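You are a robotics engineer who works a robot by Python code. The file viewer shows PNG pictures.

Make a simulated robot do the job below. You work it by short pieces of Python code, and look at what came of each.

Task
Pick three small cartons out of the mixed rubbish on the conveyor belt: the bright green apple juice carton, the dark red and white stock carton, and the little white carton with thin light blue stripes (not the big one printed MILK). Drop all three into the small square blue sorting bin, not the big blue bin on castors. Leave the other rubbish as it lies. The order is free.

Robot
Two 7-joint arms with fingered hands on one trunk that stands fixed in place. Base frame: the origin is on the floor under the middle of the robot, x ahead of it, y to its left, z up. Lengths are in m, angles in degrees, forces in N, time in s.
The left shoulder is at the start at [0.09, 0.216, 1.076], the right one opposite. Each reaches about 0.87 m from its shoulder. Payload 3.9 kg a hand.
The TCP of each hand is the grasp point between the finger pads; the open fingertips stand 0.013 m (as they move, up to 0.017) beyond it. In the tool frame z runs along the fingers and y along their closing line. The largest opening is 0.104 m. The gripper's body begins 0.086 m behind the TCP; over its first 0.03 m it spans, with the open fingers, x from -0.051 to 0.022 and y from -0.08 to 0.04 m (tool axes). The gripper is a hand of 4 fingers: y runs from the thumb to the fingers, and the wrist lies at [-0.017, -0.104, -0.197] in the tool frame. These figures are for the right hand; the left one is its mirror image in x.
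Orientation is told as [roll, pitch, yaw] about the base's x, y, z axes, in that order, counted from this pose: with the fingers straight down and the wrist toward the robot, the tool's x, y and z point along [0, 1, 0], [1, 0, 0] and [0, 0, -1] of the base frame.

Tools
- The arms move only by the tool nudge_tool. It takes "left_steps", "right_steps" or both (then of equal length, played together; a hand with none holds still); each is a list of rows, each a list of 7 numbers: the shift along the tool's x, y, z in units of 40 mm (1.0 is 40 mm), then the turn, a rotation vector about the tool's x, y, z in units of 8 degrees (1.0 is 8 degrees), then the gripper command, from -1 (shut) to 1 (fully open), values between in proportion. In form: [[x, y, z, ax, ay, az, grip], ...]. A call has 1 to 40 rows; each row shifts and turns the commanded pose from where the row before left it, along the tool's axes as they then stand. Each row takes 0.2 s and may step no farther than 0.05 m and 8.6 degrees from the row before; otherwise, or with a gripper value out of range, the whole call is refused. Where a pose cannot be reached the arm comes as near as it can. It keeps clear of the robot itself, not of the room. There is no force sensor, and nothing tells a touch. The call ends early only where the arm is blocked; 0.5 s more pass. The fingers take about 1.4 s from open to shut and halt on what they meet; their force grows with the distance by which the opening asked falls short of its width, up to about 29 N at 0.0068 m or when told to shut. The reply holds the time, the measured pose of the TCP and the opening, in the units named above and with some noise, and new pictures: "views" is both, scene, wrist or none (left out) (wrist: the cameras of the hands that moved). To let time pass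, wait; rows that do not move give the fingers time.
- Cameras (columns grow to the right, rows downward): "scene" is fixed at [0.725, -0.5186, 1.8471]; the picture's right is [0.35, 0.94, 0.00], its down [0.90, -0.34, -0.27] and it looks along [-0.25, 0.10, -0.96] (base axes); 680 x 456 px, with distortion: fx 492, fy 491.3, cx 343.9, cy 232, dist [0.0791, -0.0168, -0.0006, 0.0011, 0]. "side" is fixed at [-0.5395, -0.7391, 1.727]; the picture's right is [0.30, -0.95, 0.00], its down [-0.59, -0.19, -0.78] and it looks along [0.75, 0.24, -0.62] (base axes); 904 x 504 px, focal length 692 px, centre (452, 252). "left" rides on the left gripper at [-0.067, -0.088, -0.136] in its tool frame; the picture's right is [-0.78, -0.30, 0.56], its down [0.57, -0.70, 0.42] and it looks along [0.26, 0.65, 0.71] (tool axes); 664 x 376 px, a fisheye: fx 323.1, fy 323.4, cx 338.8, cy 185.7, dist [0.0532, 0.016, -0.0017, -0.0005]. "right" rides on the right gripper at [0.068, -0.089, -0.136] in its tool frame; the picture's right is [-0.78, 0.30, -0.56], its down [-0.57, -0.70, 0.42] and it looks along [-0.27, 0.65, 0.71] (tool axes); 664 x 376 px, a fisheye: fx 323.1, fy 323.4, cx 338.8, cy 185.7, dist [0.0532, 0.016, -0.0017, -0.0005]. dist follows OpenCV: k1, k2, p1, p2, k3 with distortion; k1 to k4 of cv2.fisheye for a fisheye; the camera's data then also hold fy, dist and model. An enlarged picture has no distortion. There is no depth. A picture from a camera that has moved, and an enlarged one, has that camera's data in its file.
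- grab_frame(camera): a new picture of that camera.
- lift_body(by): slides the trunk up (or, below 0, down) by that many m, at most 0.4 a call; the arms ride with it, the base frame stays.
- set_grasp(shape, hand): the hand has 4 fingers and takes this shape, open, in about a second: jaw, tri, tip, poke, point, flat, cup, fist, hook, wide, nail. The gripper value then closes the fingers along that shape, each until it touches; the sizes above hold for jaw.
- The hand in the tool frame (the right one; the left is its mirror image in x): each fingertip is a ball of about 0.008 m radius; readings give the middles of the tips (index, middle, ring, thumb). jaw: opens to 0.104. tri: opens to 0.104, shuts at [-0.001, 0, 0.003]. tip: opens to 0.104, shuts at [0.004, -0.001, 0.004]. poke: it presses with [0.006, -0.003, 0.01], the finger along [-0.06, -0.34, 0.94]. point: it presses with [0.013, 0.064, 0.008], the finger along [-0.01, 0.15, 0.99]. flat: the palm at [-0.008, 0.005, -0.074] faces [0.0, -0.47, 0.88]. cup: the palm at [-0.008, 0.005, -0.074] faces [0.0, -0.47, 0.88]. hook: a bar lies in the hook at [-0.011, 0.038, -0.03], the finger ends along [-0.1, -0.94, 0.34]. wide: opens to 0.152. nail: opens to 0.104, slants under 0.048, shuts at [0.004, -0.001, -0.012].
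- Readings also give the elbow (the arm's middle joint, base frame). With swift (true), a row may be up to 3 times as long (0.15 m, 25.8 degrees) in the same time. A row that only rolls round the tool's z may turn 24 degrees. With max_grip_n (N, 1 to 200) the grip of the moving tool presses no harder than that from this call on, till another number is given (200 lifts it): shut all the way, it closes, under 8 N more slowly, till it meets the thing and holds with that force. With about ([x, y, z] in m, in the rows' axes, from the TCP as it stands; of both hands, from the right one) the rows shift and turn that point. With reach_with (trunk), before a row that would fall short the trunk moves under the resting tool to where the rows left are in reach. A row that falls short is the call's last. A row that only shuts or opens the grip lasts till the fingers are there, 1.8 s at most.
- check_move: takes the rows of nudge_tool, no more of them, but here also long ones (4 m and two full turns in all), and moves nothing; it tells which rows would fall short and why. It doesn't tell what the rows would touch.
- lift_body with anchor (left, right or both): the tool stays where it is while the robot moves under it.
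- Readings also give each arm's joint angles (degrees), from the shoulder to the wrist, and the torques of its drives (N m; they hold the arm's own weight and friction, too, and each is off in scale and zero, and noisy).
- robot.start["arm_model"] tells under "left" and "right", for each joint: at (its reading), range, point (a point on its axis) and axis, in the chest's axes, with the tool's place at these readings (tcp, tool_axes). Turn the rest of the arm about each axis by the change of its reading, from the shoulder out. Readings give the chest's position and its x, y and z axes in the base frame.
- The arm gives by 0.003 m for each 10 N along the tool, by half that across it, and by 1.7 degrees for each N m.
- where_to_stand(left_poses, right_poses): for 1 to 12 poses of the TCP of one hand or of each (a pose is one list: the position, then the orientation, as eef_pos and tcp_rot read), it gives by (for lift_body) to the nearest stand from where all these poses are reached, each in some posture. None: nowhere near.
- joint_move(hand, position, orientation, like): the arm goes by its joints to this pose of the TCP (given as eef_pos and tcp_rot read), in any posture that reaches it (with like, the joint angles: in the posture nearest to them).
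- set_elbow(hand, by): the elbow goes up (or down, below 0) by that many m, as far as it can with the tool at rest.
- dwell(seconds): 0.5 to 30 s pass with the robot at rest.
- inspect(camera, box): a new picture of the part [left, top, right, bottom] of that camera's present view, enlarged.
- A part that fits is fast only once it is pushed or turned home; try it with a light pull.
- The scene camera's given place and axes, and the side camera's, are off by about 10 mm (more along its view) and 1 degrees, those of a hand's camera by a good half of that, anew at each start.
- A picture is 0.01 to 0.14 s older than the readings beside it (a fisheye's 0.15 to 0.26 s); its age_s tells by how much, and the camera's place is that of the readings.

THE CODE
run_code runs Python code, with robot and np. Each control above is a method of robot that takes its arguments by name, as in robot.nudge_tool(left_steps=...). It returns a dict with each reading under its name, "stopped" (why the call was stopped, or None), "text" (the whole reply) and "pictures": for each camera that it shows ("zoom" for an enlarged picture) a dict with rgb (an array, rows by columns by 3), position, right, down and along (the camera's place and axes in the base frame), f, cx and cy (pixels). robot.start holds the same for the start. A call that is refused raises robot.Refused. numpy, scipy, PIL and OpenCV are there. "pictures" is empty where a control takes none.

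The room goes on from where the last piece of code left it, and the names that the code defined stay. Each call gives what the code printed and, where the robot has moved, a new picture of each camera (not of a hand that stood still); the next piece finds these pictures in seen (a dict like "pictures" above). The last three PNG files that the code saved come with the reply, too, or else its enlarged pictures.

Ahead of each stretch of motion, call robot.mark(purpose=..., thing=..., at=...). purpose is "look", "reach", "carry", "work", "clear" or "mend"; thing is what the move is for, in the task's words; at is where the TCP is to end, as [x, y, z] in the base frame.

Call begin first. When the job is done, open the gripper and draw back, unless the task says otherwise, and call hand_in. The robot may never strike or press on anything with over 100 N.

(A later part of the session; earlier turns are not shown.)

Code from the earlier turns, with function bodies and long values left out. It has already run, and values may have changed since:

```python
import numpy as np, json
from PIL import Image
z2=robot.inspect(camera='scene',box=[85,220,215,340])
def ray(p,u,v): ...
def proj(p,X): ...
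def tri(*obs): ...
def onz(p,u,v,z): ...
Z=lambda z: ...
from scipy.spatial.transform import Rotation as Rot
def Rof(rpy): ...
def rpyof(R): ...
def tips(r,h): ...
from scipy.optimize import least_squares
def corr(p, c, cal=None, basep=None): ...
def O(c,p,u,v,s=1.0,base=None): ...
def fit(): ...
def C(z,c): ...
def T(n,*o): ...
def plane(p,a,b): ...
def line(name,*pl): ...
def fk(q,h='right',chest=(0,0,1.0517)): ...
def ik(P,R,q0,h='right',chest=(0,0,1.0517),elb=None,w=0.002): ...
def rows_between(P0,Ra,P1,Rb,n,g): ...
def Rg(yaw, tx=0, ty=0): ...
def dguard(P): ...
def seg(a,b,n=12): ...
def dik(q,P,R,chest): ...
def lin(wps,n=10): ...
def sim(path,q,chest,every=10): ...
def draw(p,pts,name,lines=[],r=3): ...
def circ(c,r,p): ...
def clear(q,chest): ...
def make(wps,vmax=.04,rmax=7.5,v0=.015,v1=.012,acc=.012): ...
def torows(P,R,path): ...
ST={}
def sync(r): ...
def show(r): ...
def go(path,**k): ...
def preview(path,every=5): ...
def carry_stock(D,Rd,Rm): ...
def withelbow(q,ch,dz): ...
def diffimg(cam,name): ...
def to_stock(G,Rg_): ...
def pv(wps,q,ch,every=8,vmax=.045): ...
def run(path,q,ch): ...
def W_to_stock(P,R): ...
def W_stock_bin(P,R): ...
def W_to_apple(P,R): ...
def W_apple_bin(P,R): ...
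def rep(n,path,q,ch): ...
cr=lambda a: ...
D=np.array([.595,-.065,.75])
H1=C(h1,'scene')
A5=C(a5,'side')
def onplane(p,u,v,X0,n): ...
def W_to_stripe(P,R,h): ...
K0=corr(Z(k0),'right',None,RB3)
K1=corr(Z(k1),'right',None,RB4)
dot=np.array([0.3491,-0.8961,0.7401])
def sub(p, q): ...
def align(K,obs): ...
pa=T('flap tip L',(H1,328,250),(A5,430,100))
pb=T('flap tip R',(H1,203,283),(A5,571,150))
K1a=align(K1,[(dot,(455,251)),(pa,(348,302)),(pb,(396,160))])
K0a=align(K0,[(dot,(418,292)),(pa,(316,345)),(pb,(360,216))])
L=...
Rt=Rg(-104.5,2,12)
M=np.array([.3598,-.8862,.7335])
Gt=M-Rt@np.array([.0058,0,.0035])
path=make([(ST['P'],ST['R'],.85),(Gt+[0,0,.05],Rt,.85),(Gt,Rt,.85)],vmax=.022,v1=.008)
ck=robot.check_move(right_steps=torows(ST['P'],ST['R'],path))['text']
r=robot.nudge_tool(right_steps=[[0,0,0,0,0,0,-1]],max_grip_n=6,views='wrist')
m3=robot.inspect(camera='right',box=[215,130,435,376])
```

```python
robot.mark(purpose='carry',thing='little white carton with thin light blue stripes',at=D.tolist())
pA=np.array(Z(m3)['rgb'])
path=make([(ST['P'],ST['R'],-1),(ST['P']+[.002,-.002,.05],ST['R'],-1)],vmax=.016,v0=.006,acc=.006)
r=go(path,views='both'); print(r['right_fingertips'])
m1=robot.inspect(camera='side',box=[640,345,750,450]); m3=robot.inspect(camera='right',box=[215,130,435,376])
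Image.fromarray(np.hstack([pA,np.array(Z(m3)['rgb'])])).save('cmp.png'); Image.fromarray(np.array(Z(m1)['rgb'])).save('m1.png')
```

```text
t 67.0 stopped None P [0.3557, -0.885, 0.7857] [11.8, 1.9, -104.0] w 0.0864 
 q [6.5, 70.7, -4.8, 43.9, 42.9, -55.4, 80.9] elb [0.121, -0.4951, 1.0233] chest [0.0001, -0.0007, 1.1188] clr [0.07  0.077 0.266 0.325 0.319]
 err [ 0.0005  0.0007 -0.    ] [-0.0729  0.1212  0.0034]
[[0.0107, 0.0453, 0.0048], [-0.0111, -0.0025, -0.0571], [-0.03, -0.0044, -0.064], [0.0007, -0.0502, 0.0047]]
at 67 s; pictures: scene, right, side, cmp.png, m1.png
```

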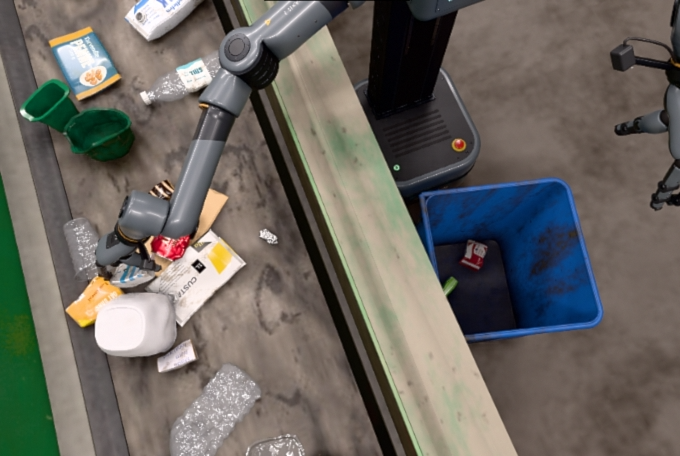

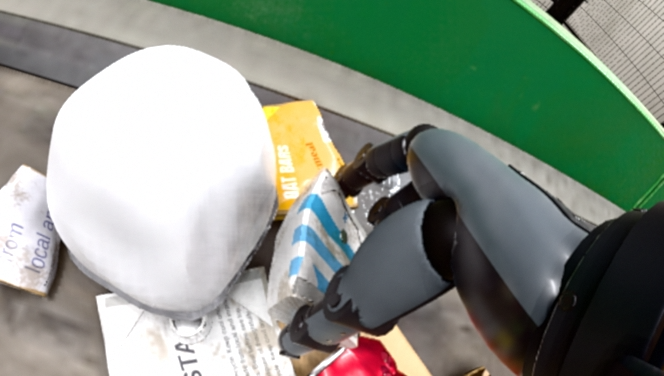

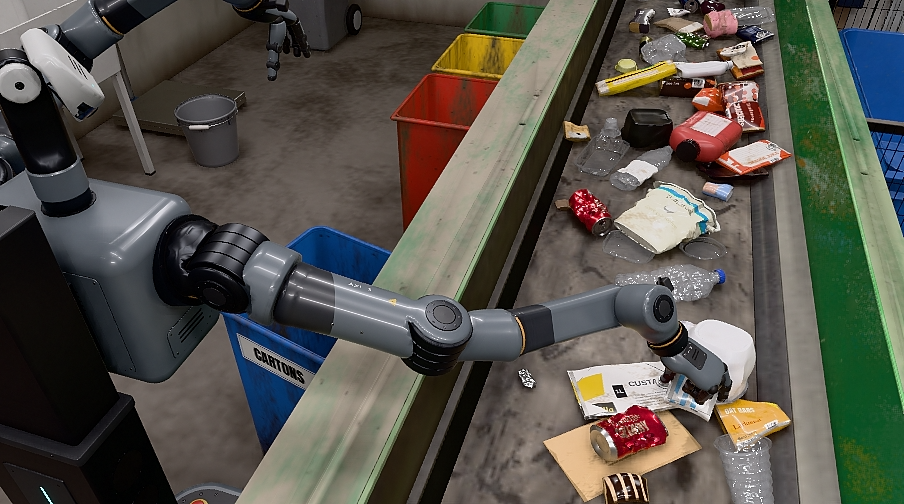

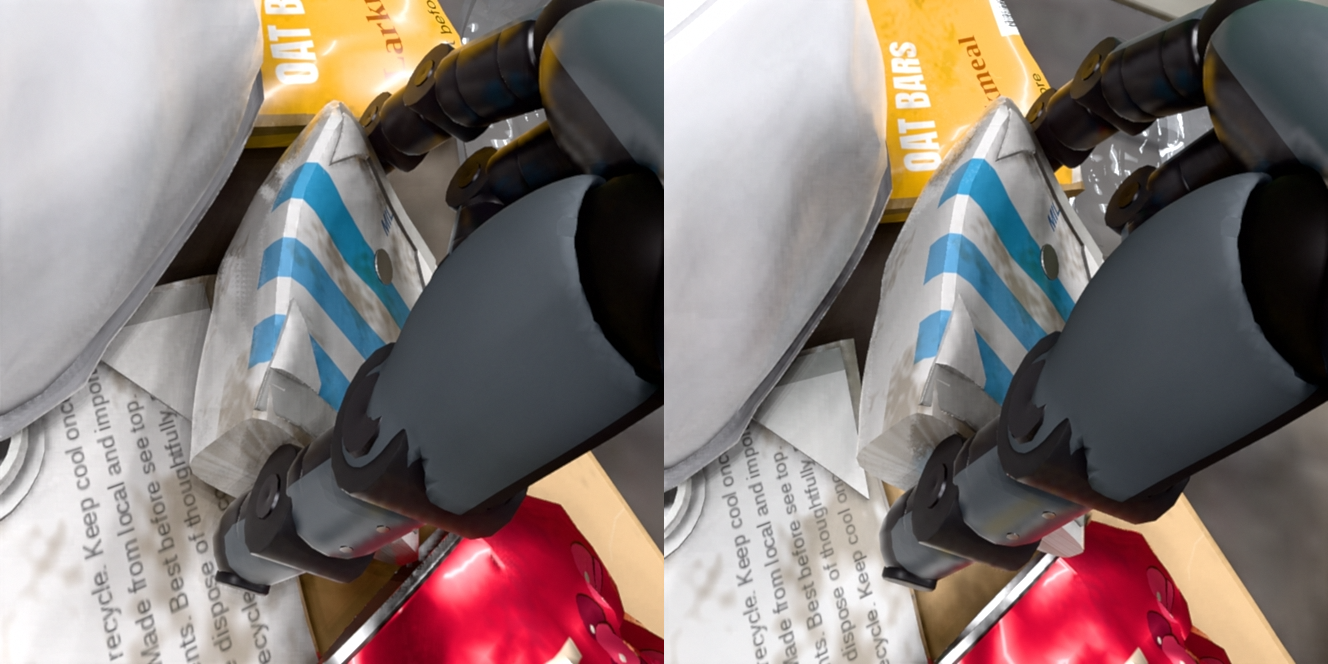

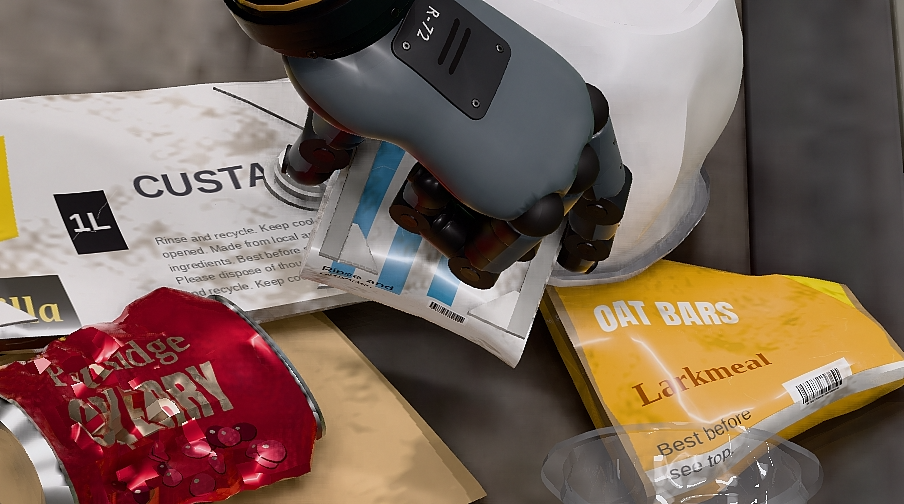

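```python
D=np.array([.595,-.065,.755])
robot.mark(purpose='carry',thing='little white carton with thin light blue stripes',at=D.tolist())
r=robot.lift_body(by=.075); sync(r); show(r); print(r['right_fingertips'])
ft=np.array(r['right_fingertips']); gap=np.linalg.norm(ft[0]-ft[3]); print('gap',gap)
Rd3=Rg(20,18)
path=make([(ST['P'],ST['R'],-1),([.39,-.825,.915],Rg(-92,1,11),-1),([.49,-.71,.965],Rg(-62,0,8),-1),([.58,-.53,.998],Rg(-25,0,4),-1),([.605,-.27,1.0],Rg(6,8),-1),([.60,-.115,.915],Rg(18,16),-1),(D,Rd3,-1)],vmax=.04,rmax=6.5); rep('chk',path,ST['q'],ST['ch'])
ck=robot.check_move(right_steps=torows(ST['P'],ST['R'],path))['text']; print(ck)
if gap>.085 and ck.startswith('every row'):
    r=go(path,views='both'); print(r['right_fingertips'])
```

```text
t 68.5 stopped None P [0.3563, -0.8855, 0.8603] [11.8, 2.0, -104.0] w 0.0864 
 q [6.0, 71.5, -5.6, 44.4, 44.1, -55.4, 81.3] elb [0.1213, -0.4947, 1.1009] chest [0.0005, -0.0016, 1.1922] clr [0.146 0.15  0.293 0.331 0.338]
[[0.0107, 0.0453, 0.0048], [-0.0111, -0.0025, -0.0571], [-0.03, -0.0044, -0.064], [0.0007, -0.0502, 0.0047]]
gap 0.09602218493660723
chk 30 clr [0.071 0.057 0.153 0.074 0.214] jm 32 j2 85 err 0.0 [ 46.  31. -62.  82.  44. -66.  38.]
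every row is in reach
right fingertips at the last pose, as now bent (base frame): [[0.631, -0.04, 0.736], [0.613, -0.07, 0.81], [0.62, -0.088, 0.817], [0.55, -0.081, 0.767]]
t 74.8 stopped None P [0.5973, -0.0633, 0.7552] [0.4, 17.9, 19.9] w 0.0863 
 q [45.6, 30.3, -60.9, 81.3, 43.6, -66.2, 37.4] elb [0.3011, -0.3154, 1.0263] chest [-0.0003, -0.0003, 1.1913] clr [0.069 0.057 0.156 0.159 0.257]
 err [0.0023 0.0017 0.0002] [ 0.3918  0.0358 -0.2233]
[[0.0106, 0.0435, 0.0046], [-0.0111, -0.0025, -0.0571], [-0.03, -0.0044, -0.064], [0.0007, -0.0502, 0.0047]]
at 75 s; pictures: scene, right, left, side
```

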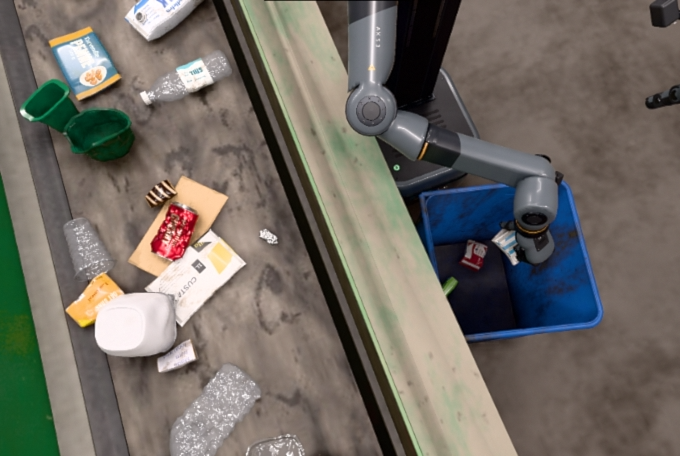

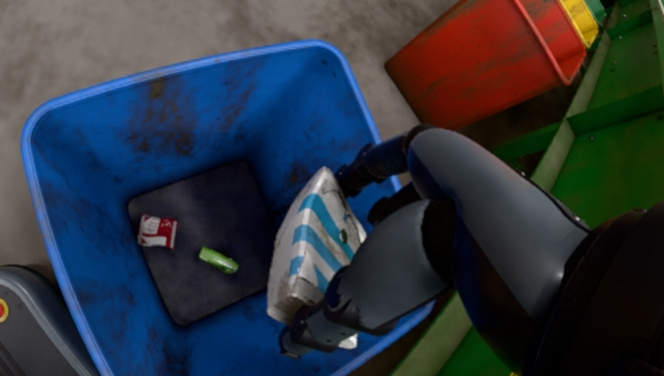

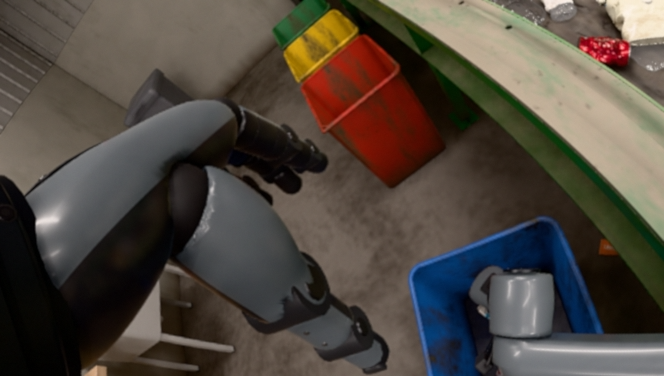

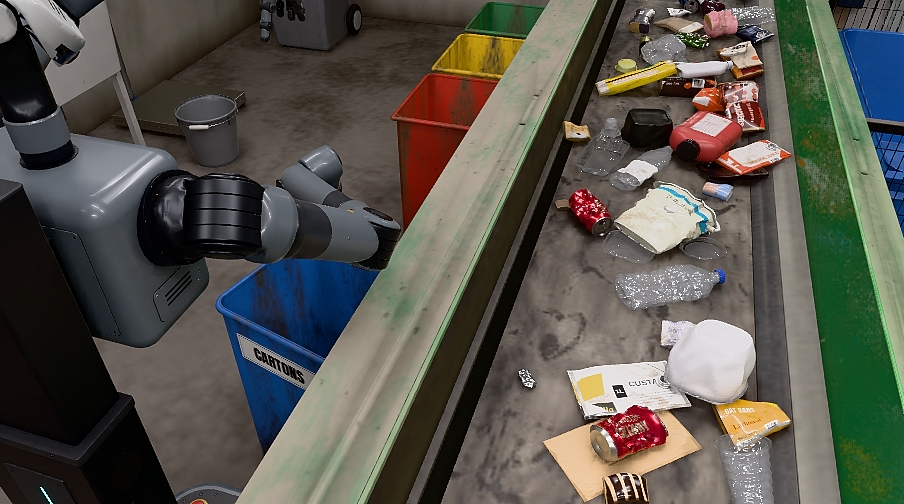

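```python
E=np.array([.575,-.12,.93])
robot.mark(purpose='clear',thing='little white carton with thin light blue stripes',at=E.tolist())
r=robot.nudge_tool(right_steps=[[0,0,0,0,0,0,1],[0,0,0,0,0,0,1]],views='scene'); sync(r); show(r)
path=make([(ST['P'],ST['R'],1),(E,Rg(20,14),1)],vmax=.04); rep('chk',path,ST['q'],ST['ch'])
r=go(path,views='both'); print(r['right_fingertips'])
n1=robot.inspect(camera='right',box=[100,160,300,360])
d1=diffimg('scene','');d2=diffimg('side','')
im=np.zeros((504,680+904),np.uint8); im[:456,:680]=d1; im[:,680:]=d2
Image.fromarray(im).save('diff.png'); Image.fromarray(np.array(Z(n1)['rgb'])).save('bin.png')
n2=robot.inspect(camera='scene',box=[85,220,215,340]); Image.fromarray(np.hstack([np.array(Z(z2)['rgb']),np.array(Z(n2)['rgb'])])).save('cmp.png')
```

```text
t 76.5 stopped None P [0.5966, -0.0633, 0.7551] [0.0, 18.3, 19.8] w 0.0983 
 q [45.7, 30.2, -61.0, 81.3, 43.5, -66.7, 37.5] elb [0.3006, -0.3176, 1.0273] chest [-0.0005, -0.0005, 1.1913] clr [0.069 0.057 0.157 0.159 0.258]
chk 7 clr [0.074 0.062 0.141 0.108 0.248] jm 33 j2 49 err 0.0 [ 46.  49. -47. 110.  54. -82.  39.]
t 78.4 stopped None P [0.5729, -0.1205, 0.9294] [0.0, 13.9, 20.1] w 0.0979 
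 q [45.9, 49.5, -46.4, 110.4, 53.6, -81.9, 39.3] elb [0.2825, -0.4002, 1.0826] chest [-0.0005, -0.0005, 1.1908] clr [0.123 0.131 0.159 0.107 0.265]
 err [-0.0021 -0.0005 -0.0006] [ 0.0343 -0.0939  0.1   ]
[[0.0125, 0.0562, 0.0029], [-0.0099, -0.0042, -0.0459], [-0.0304, -0.007, -0.0538], [-0.0004, -0.06, 0.0013]]
at 78 s; pictures: scene, right, side, diff.png, bin.png, cmp.png
```

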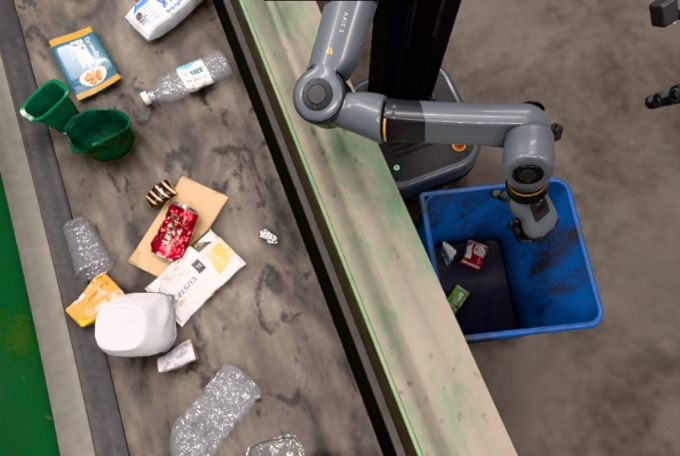

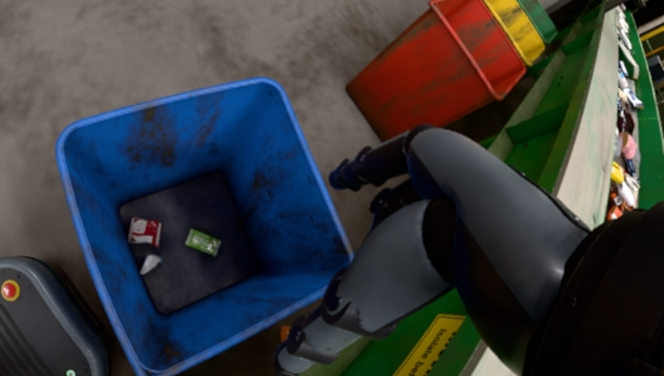

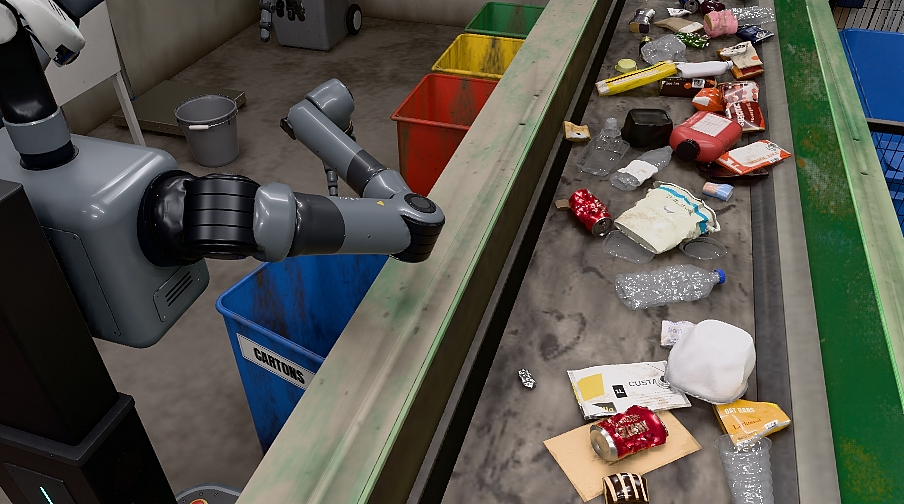

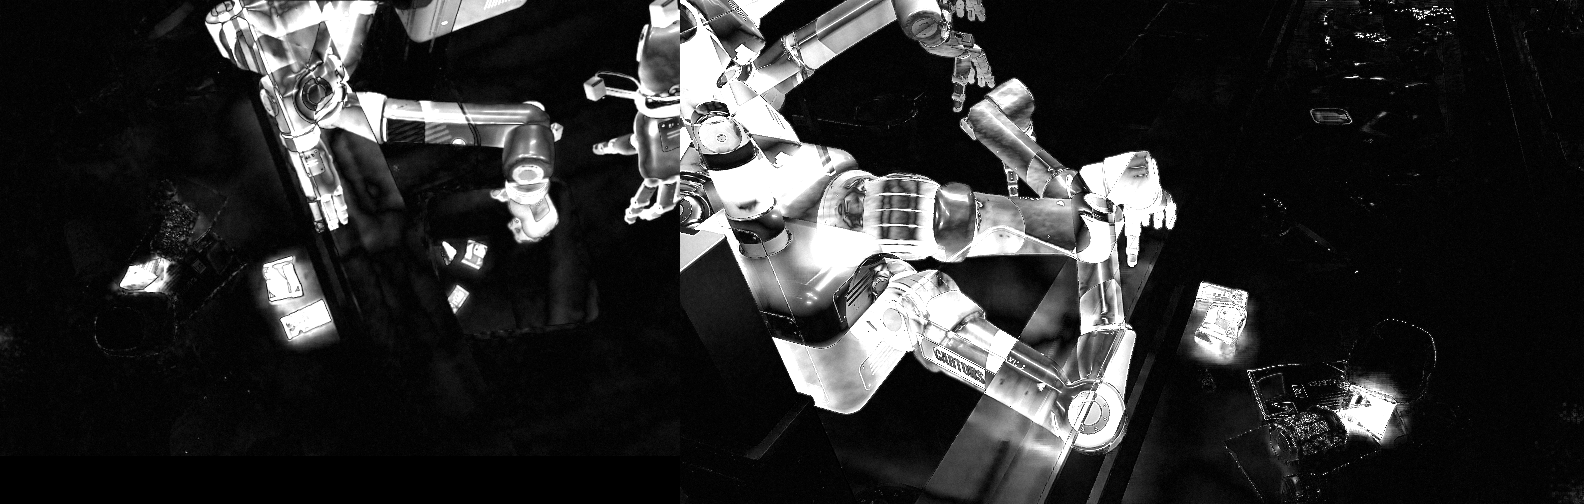

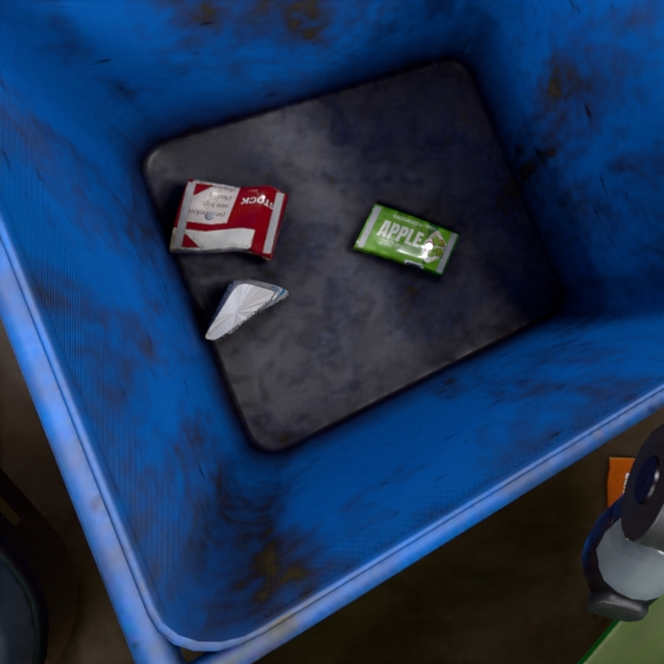

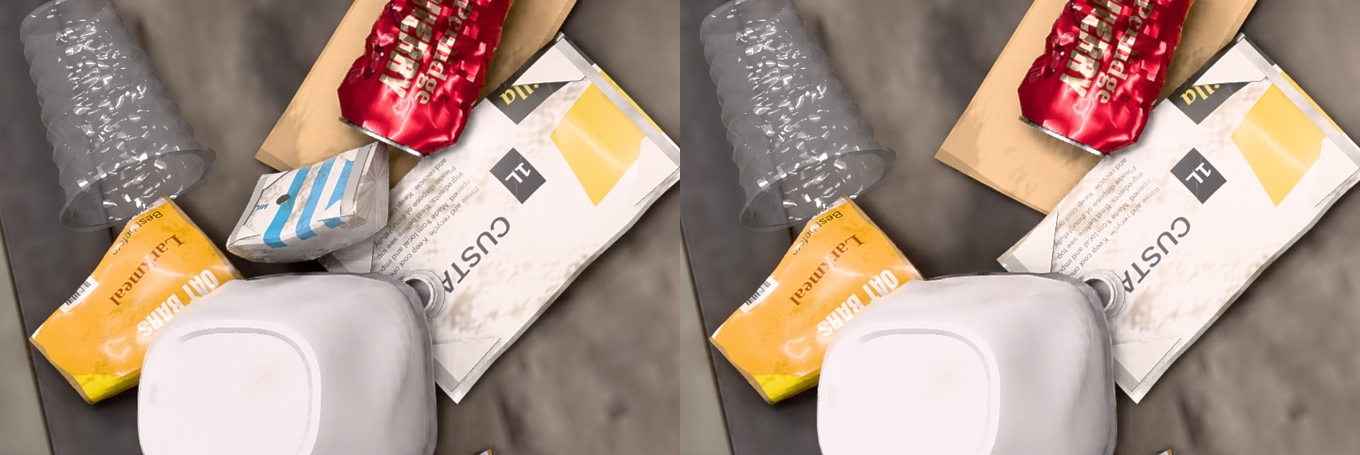

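Request:
hand_in()

```text
Handed in.
```

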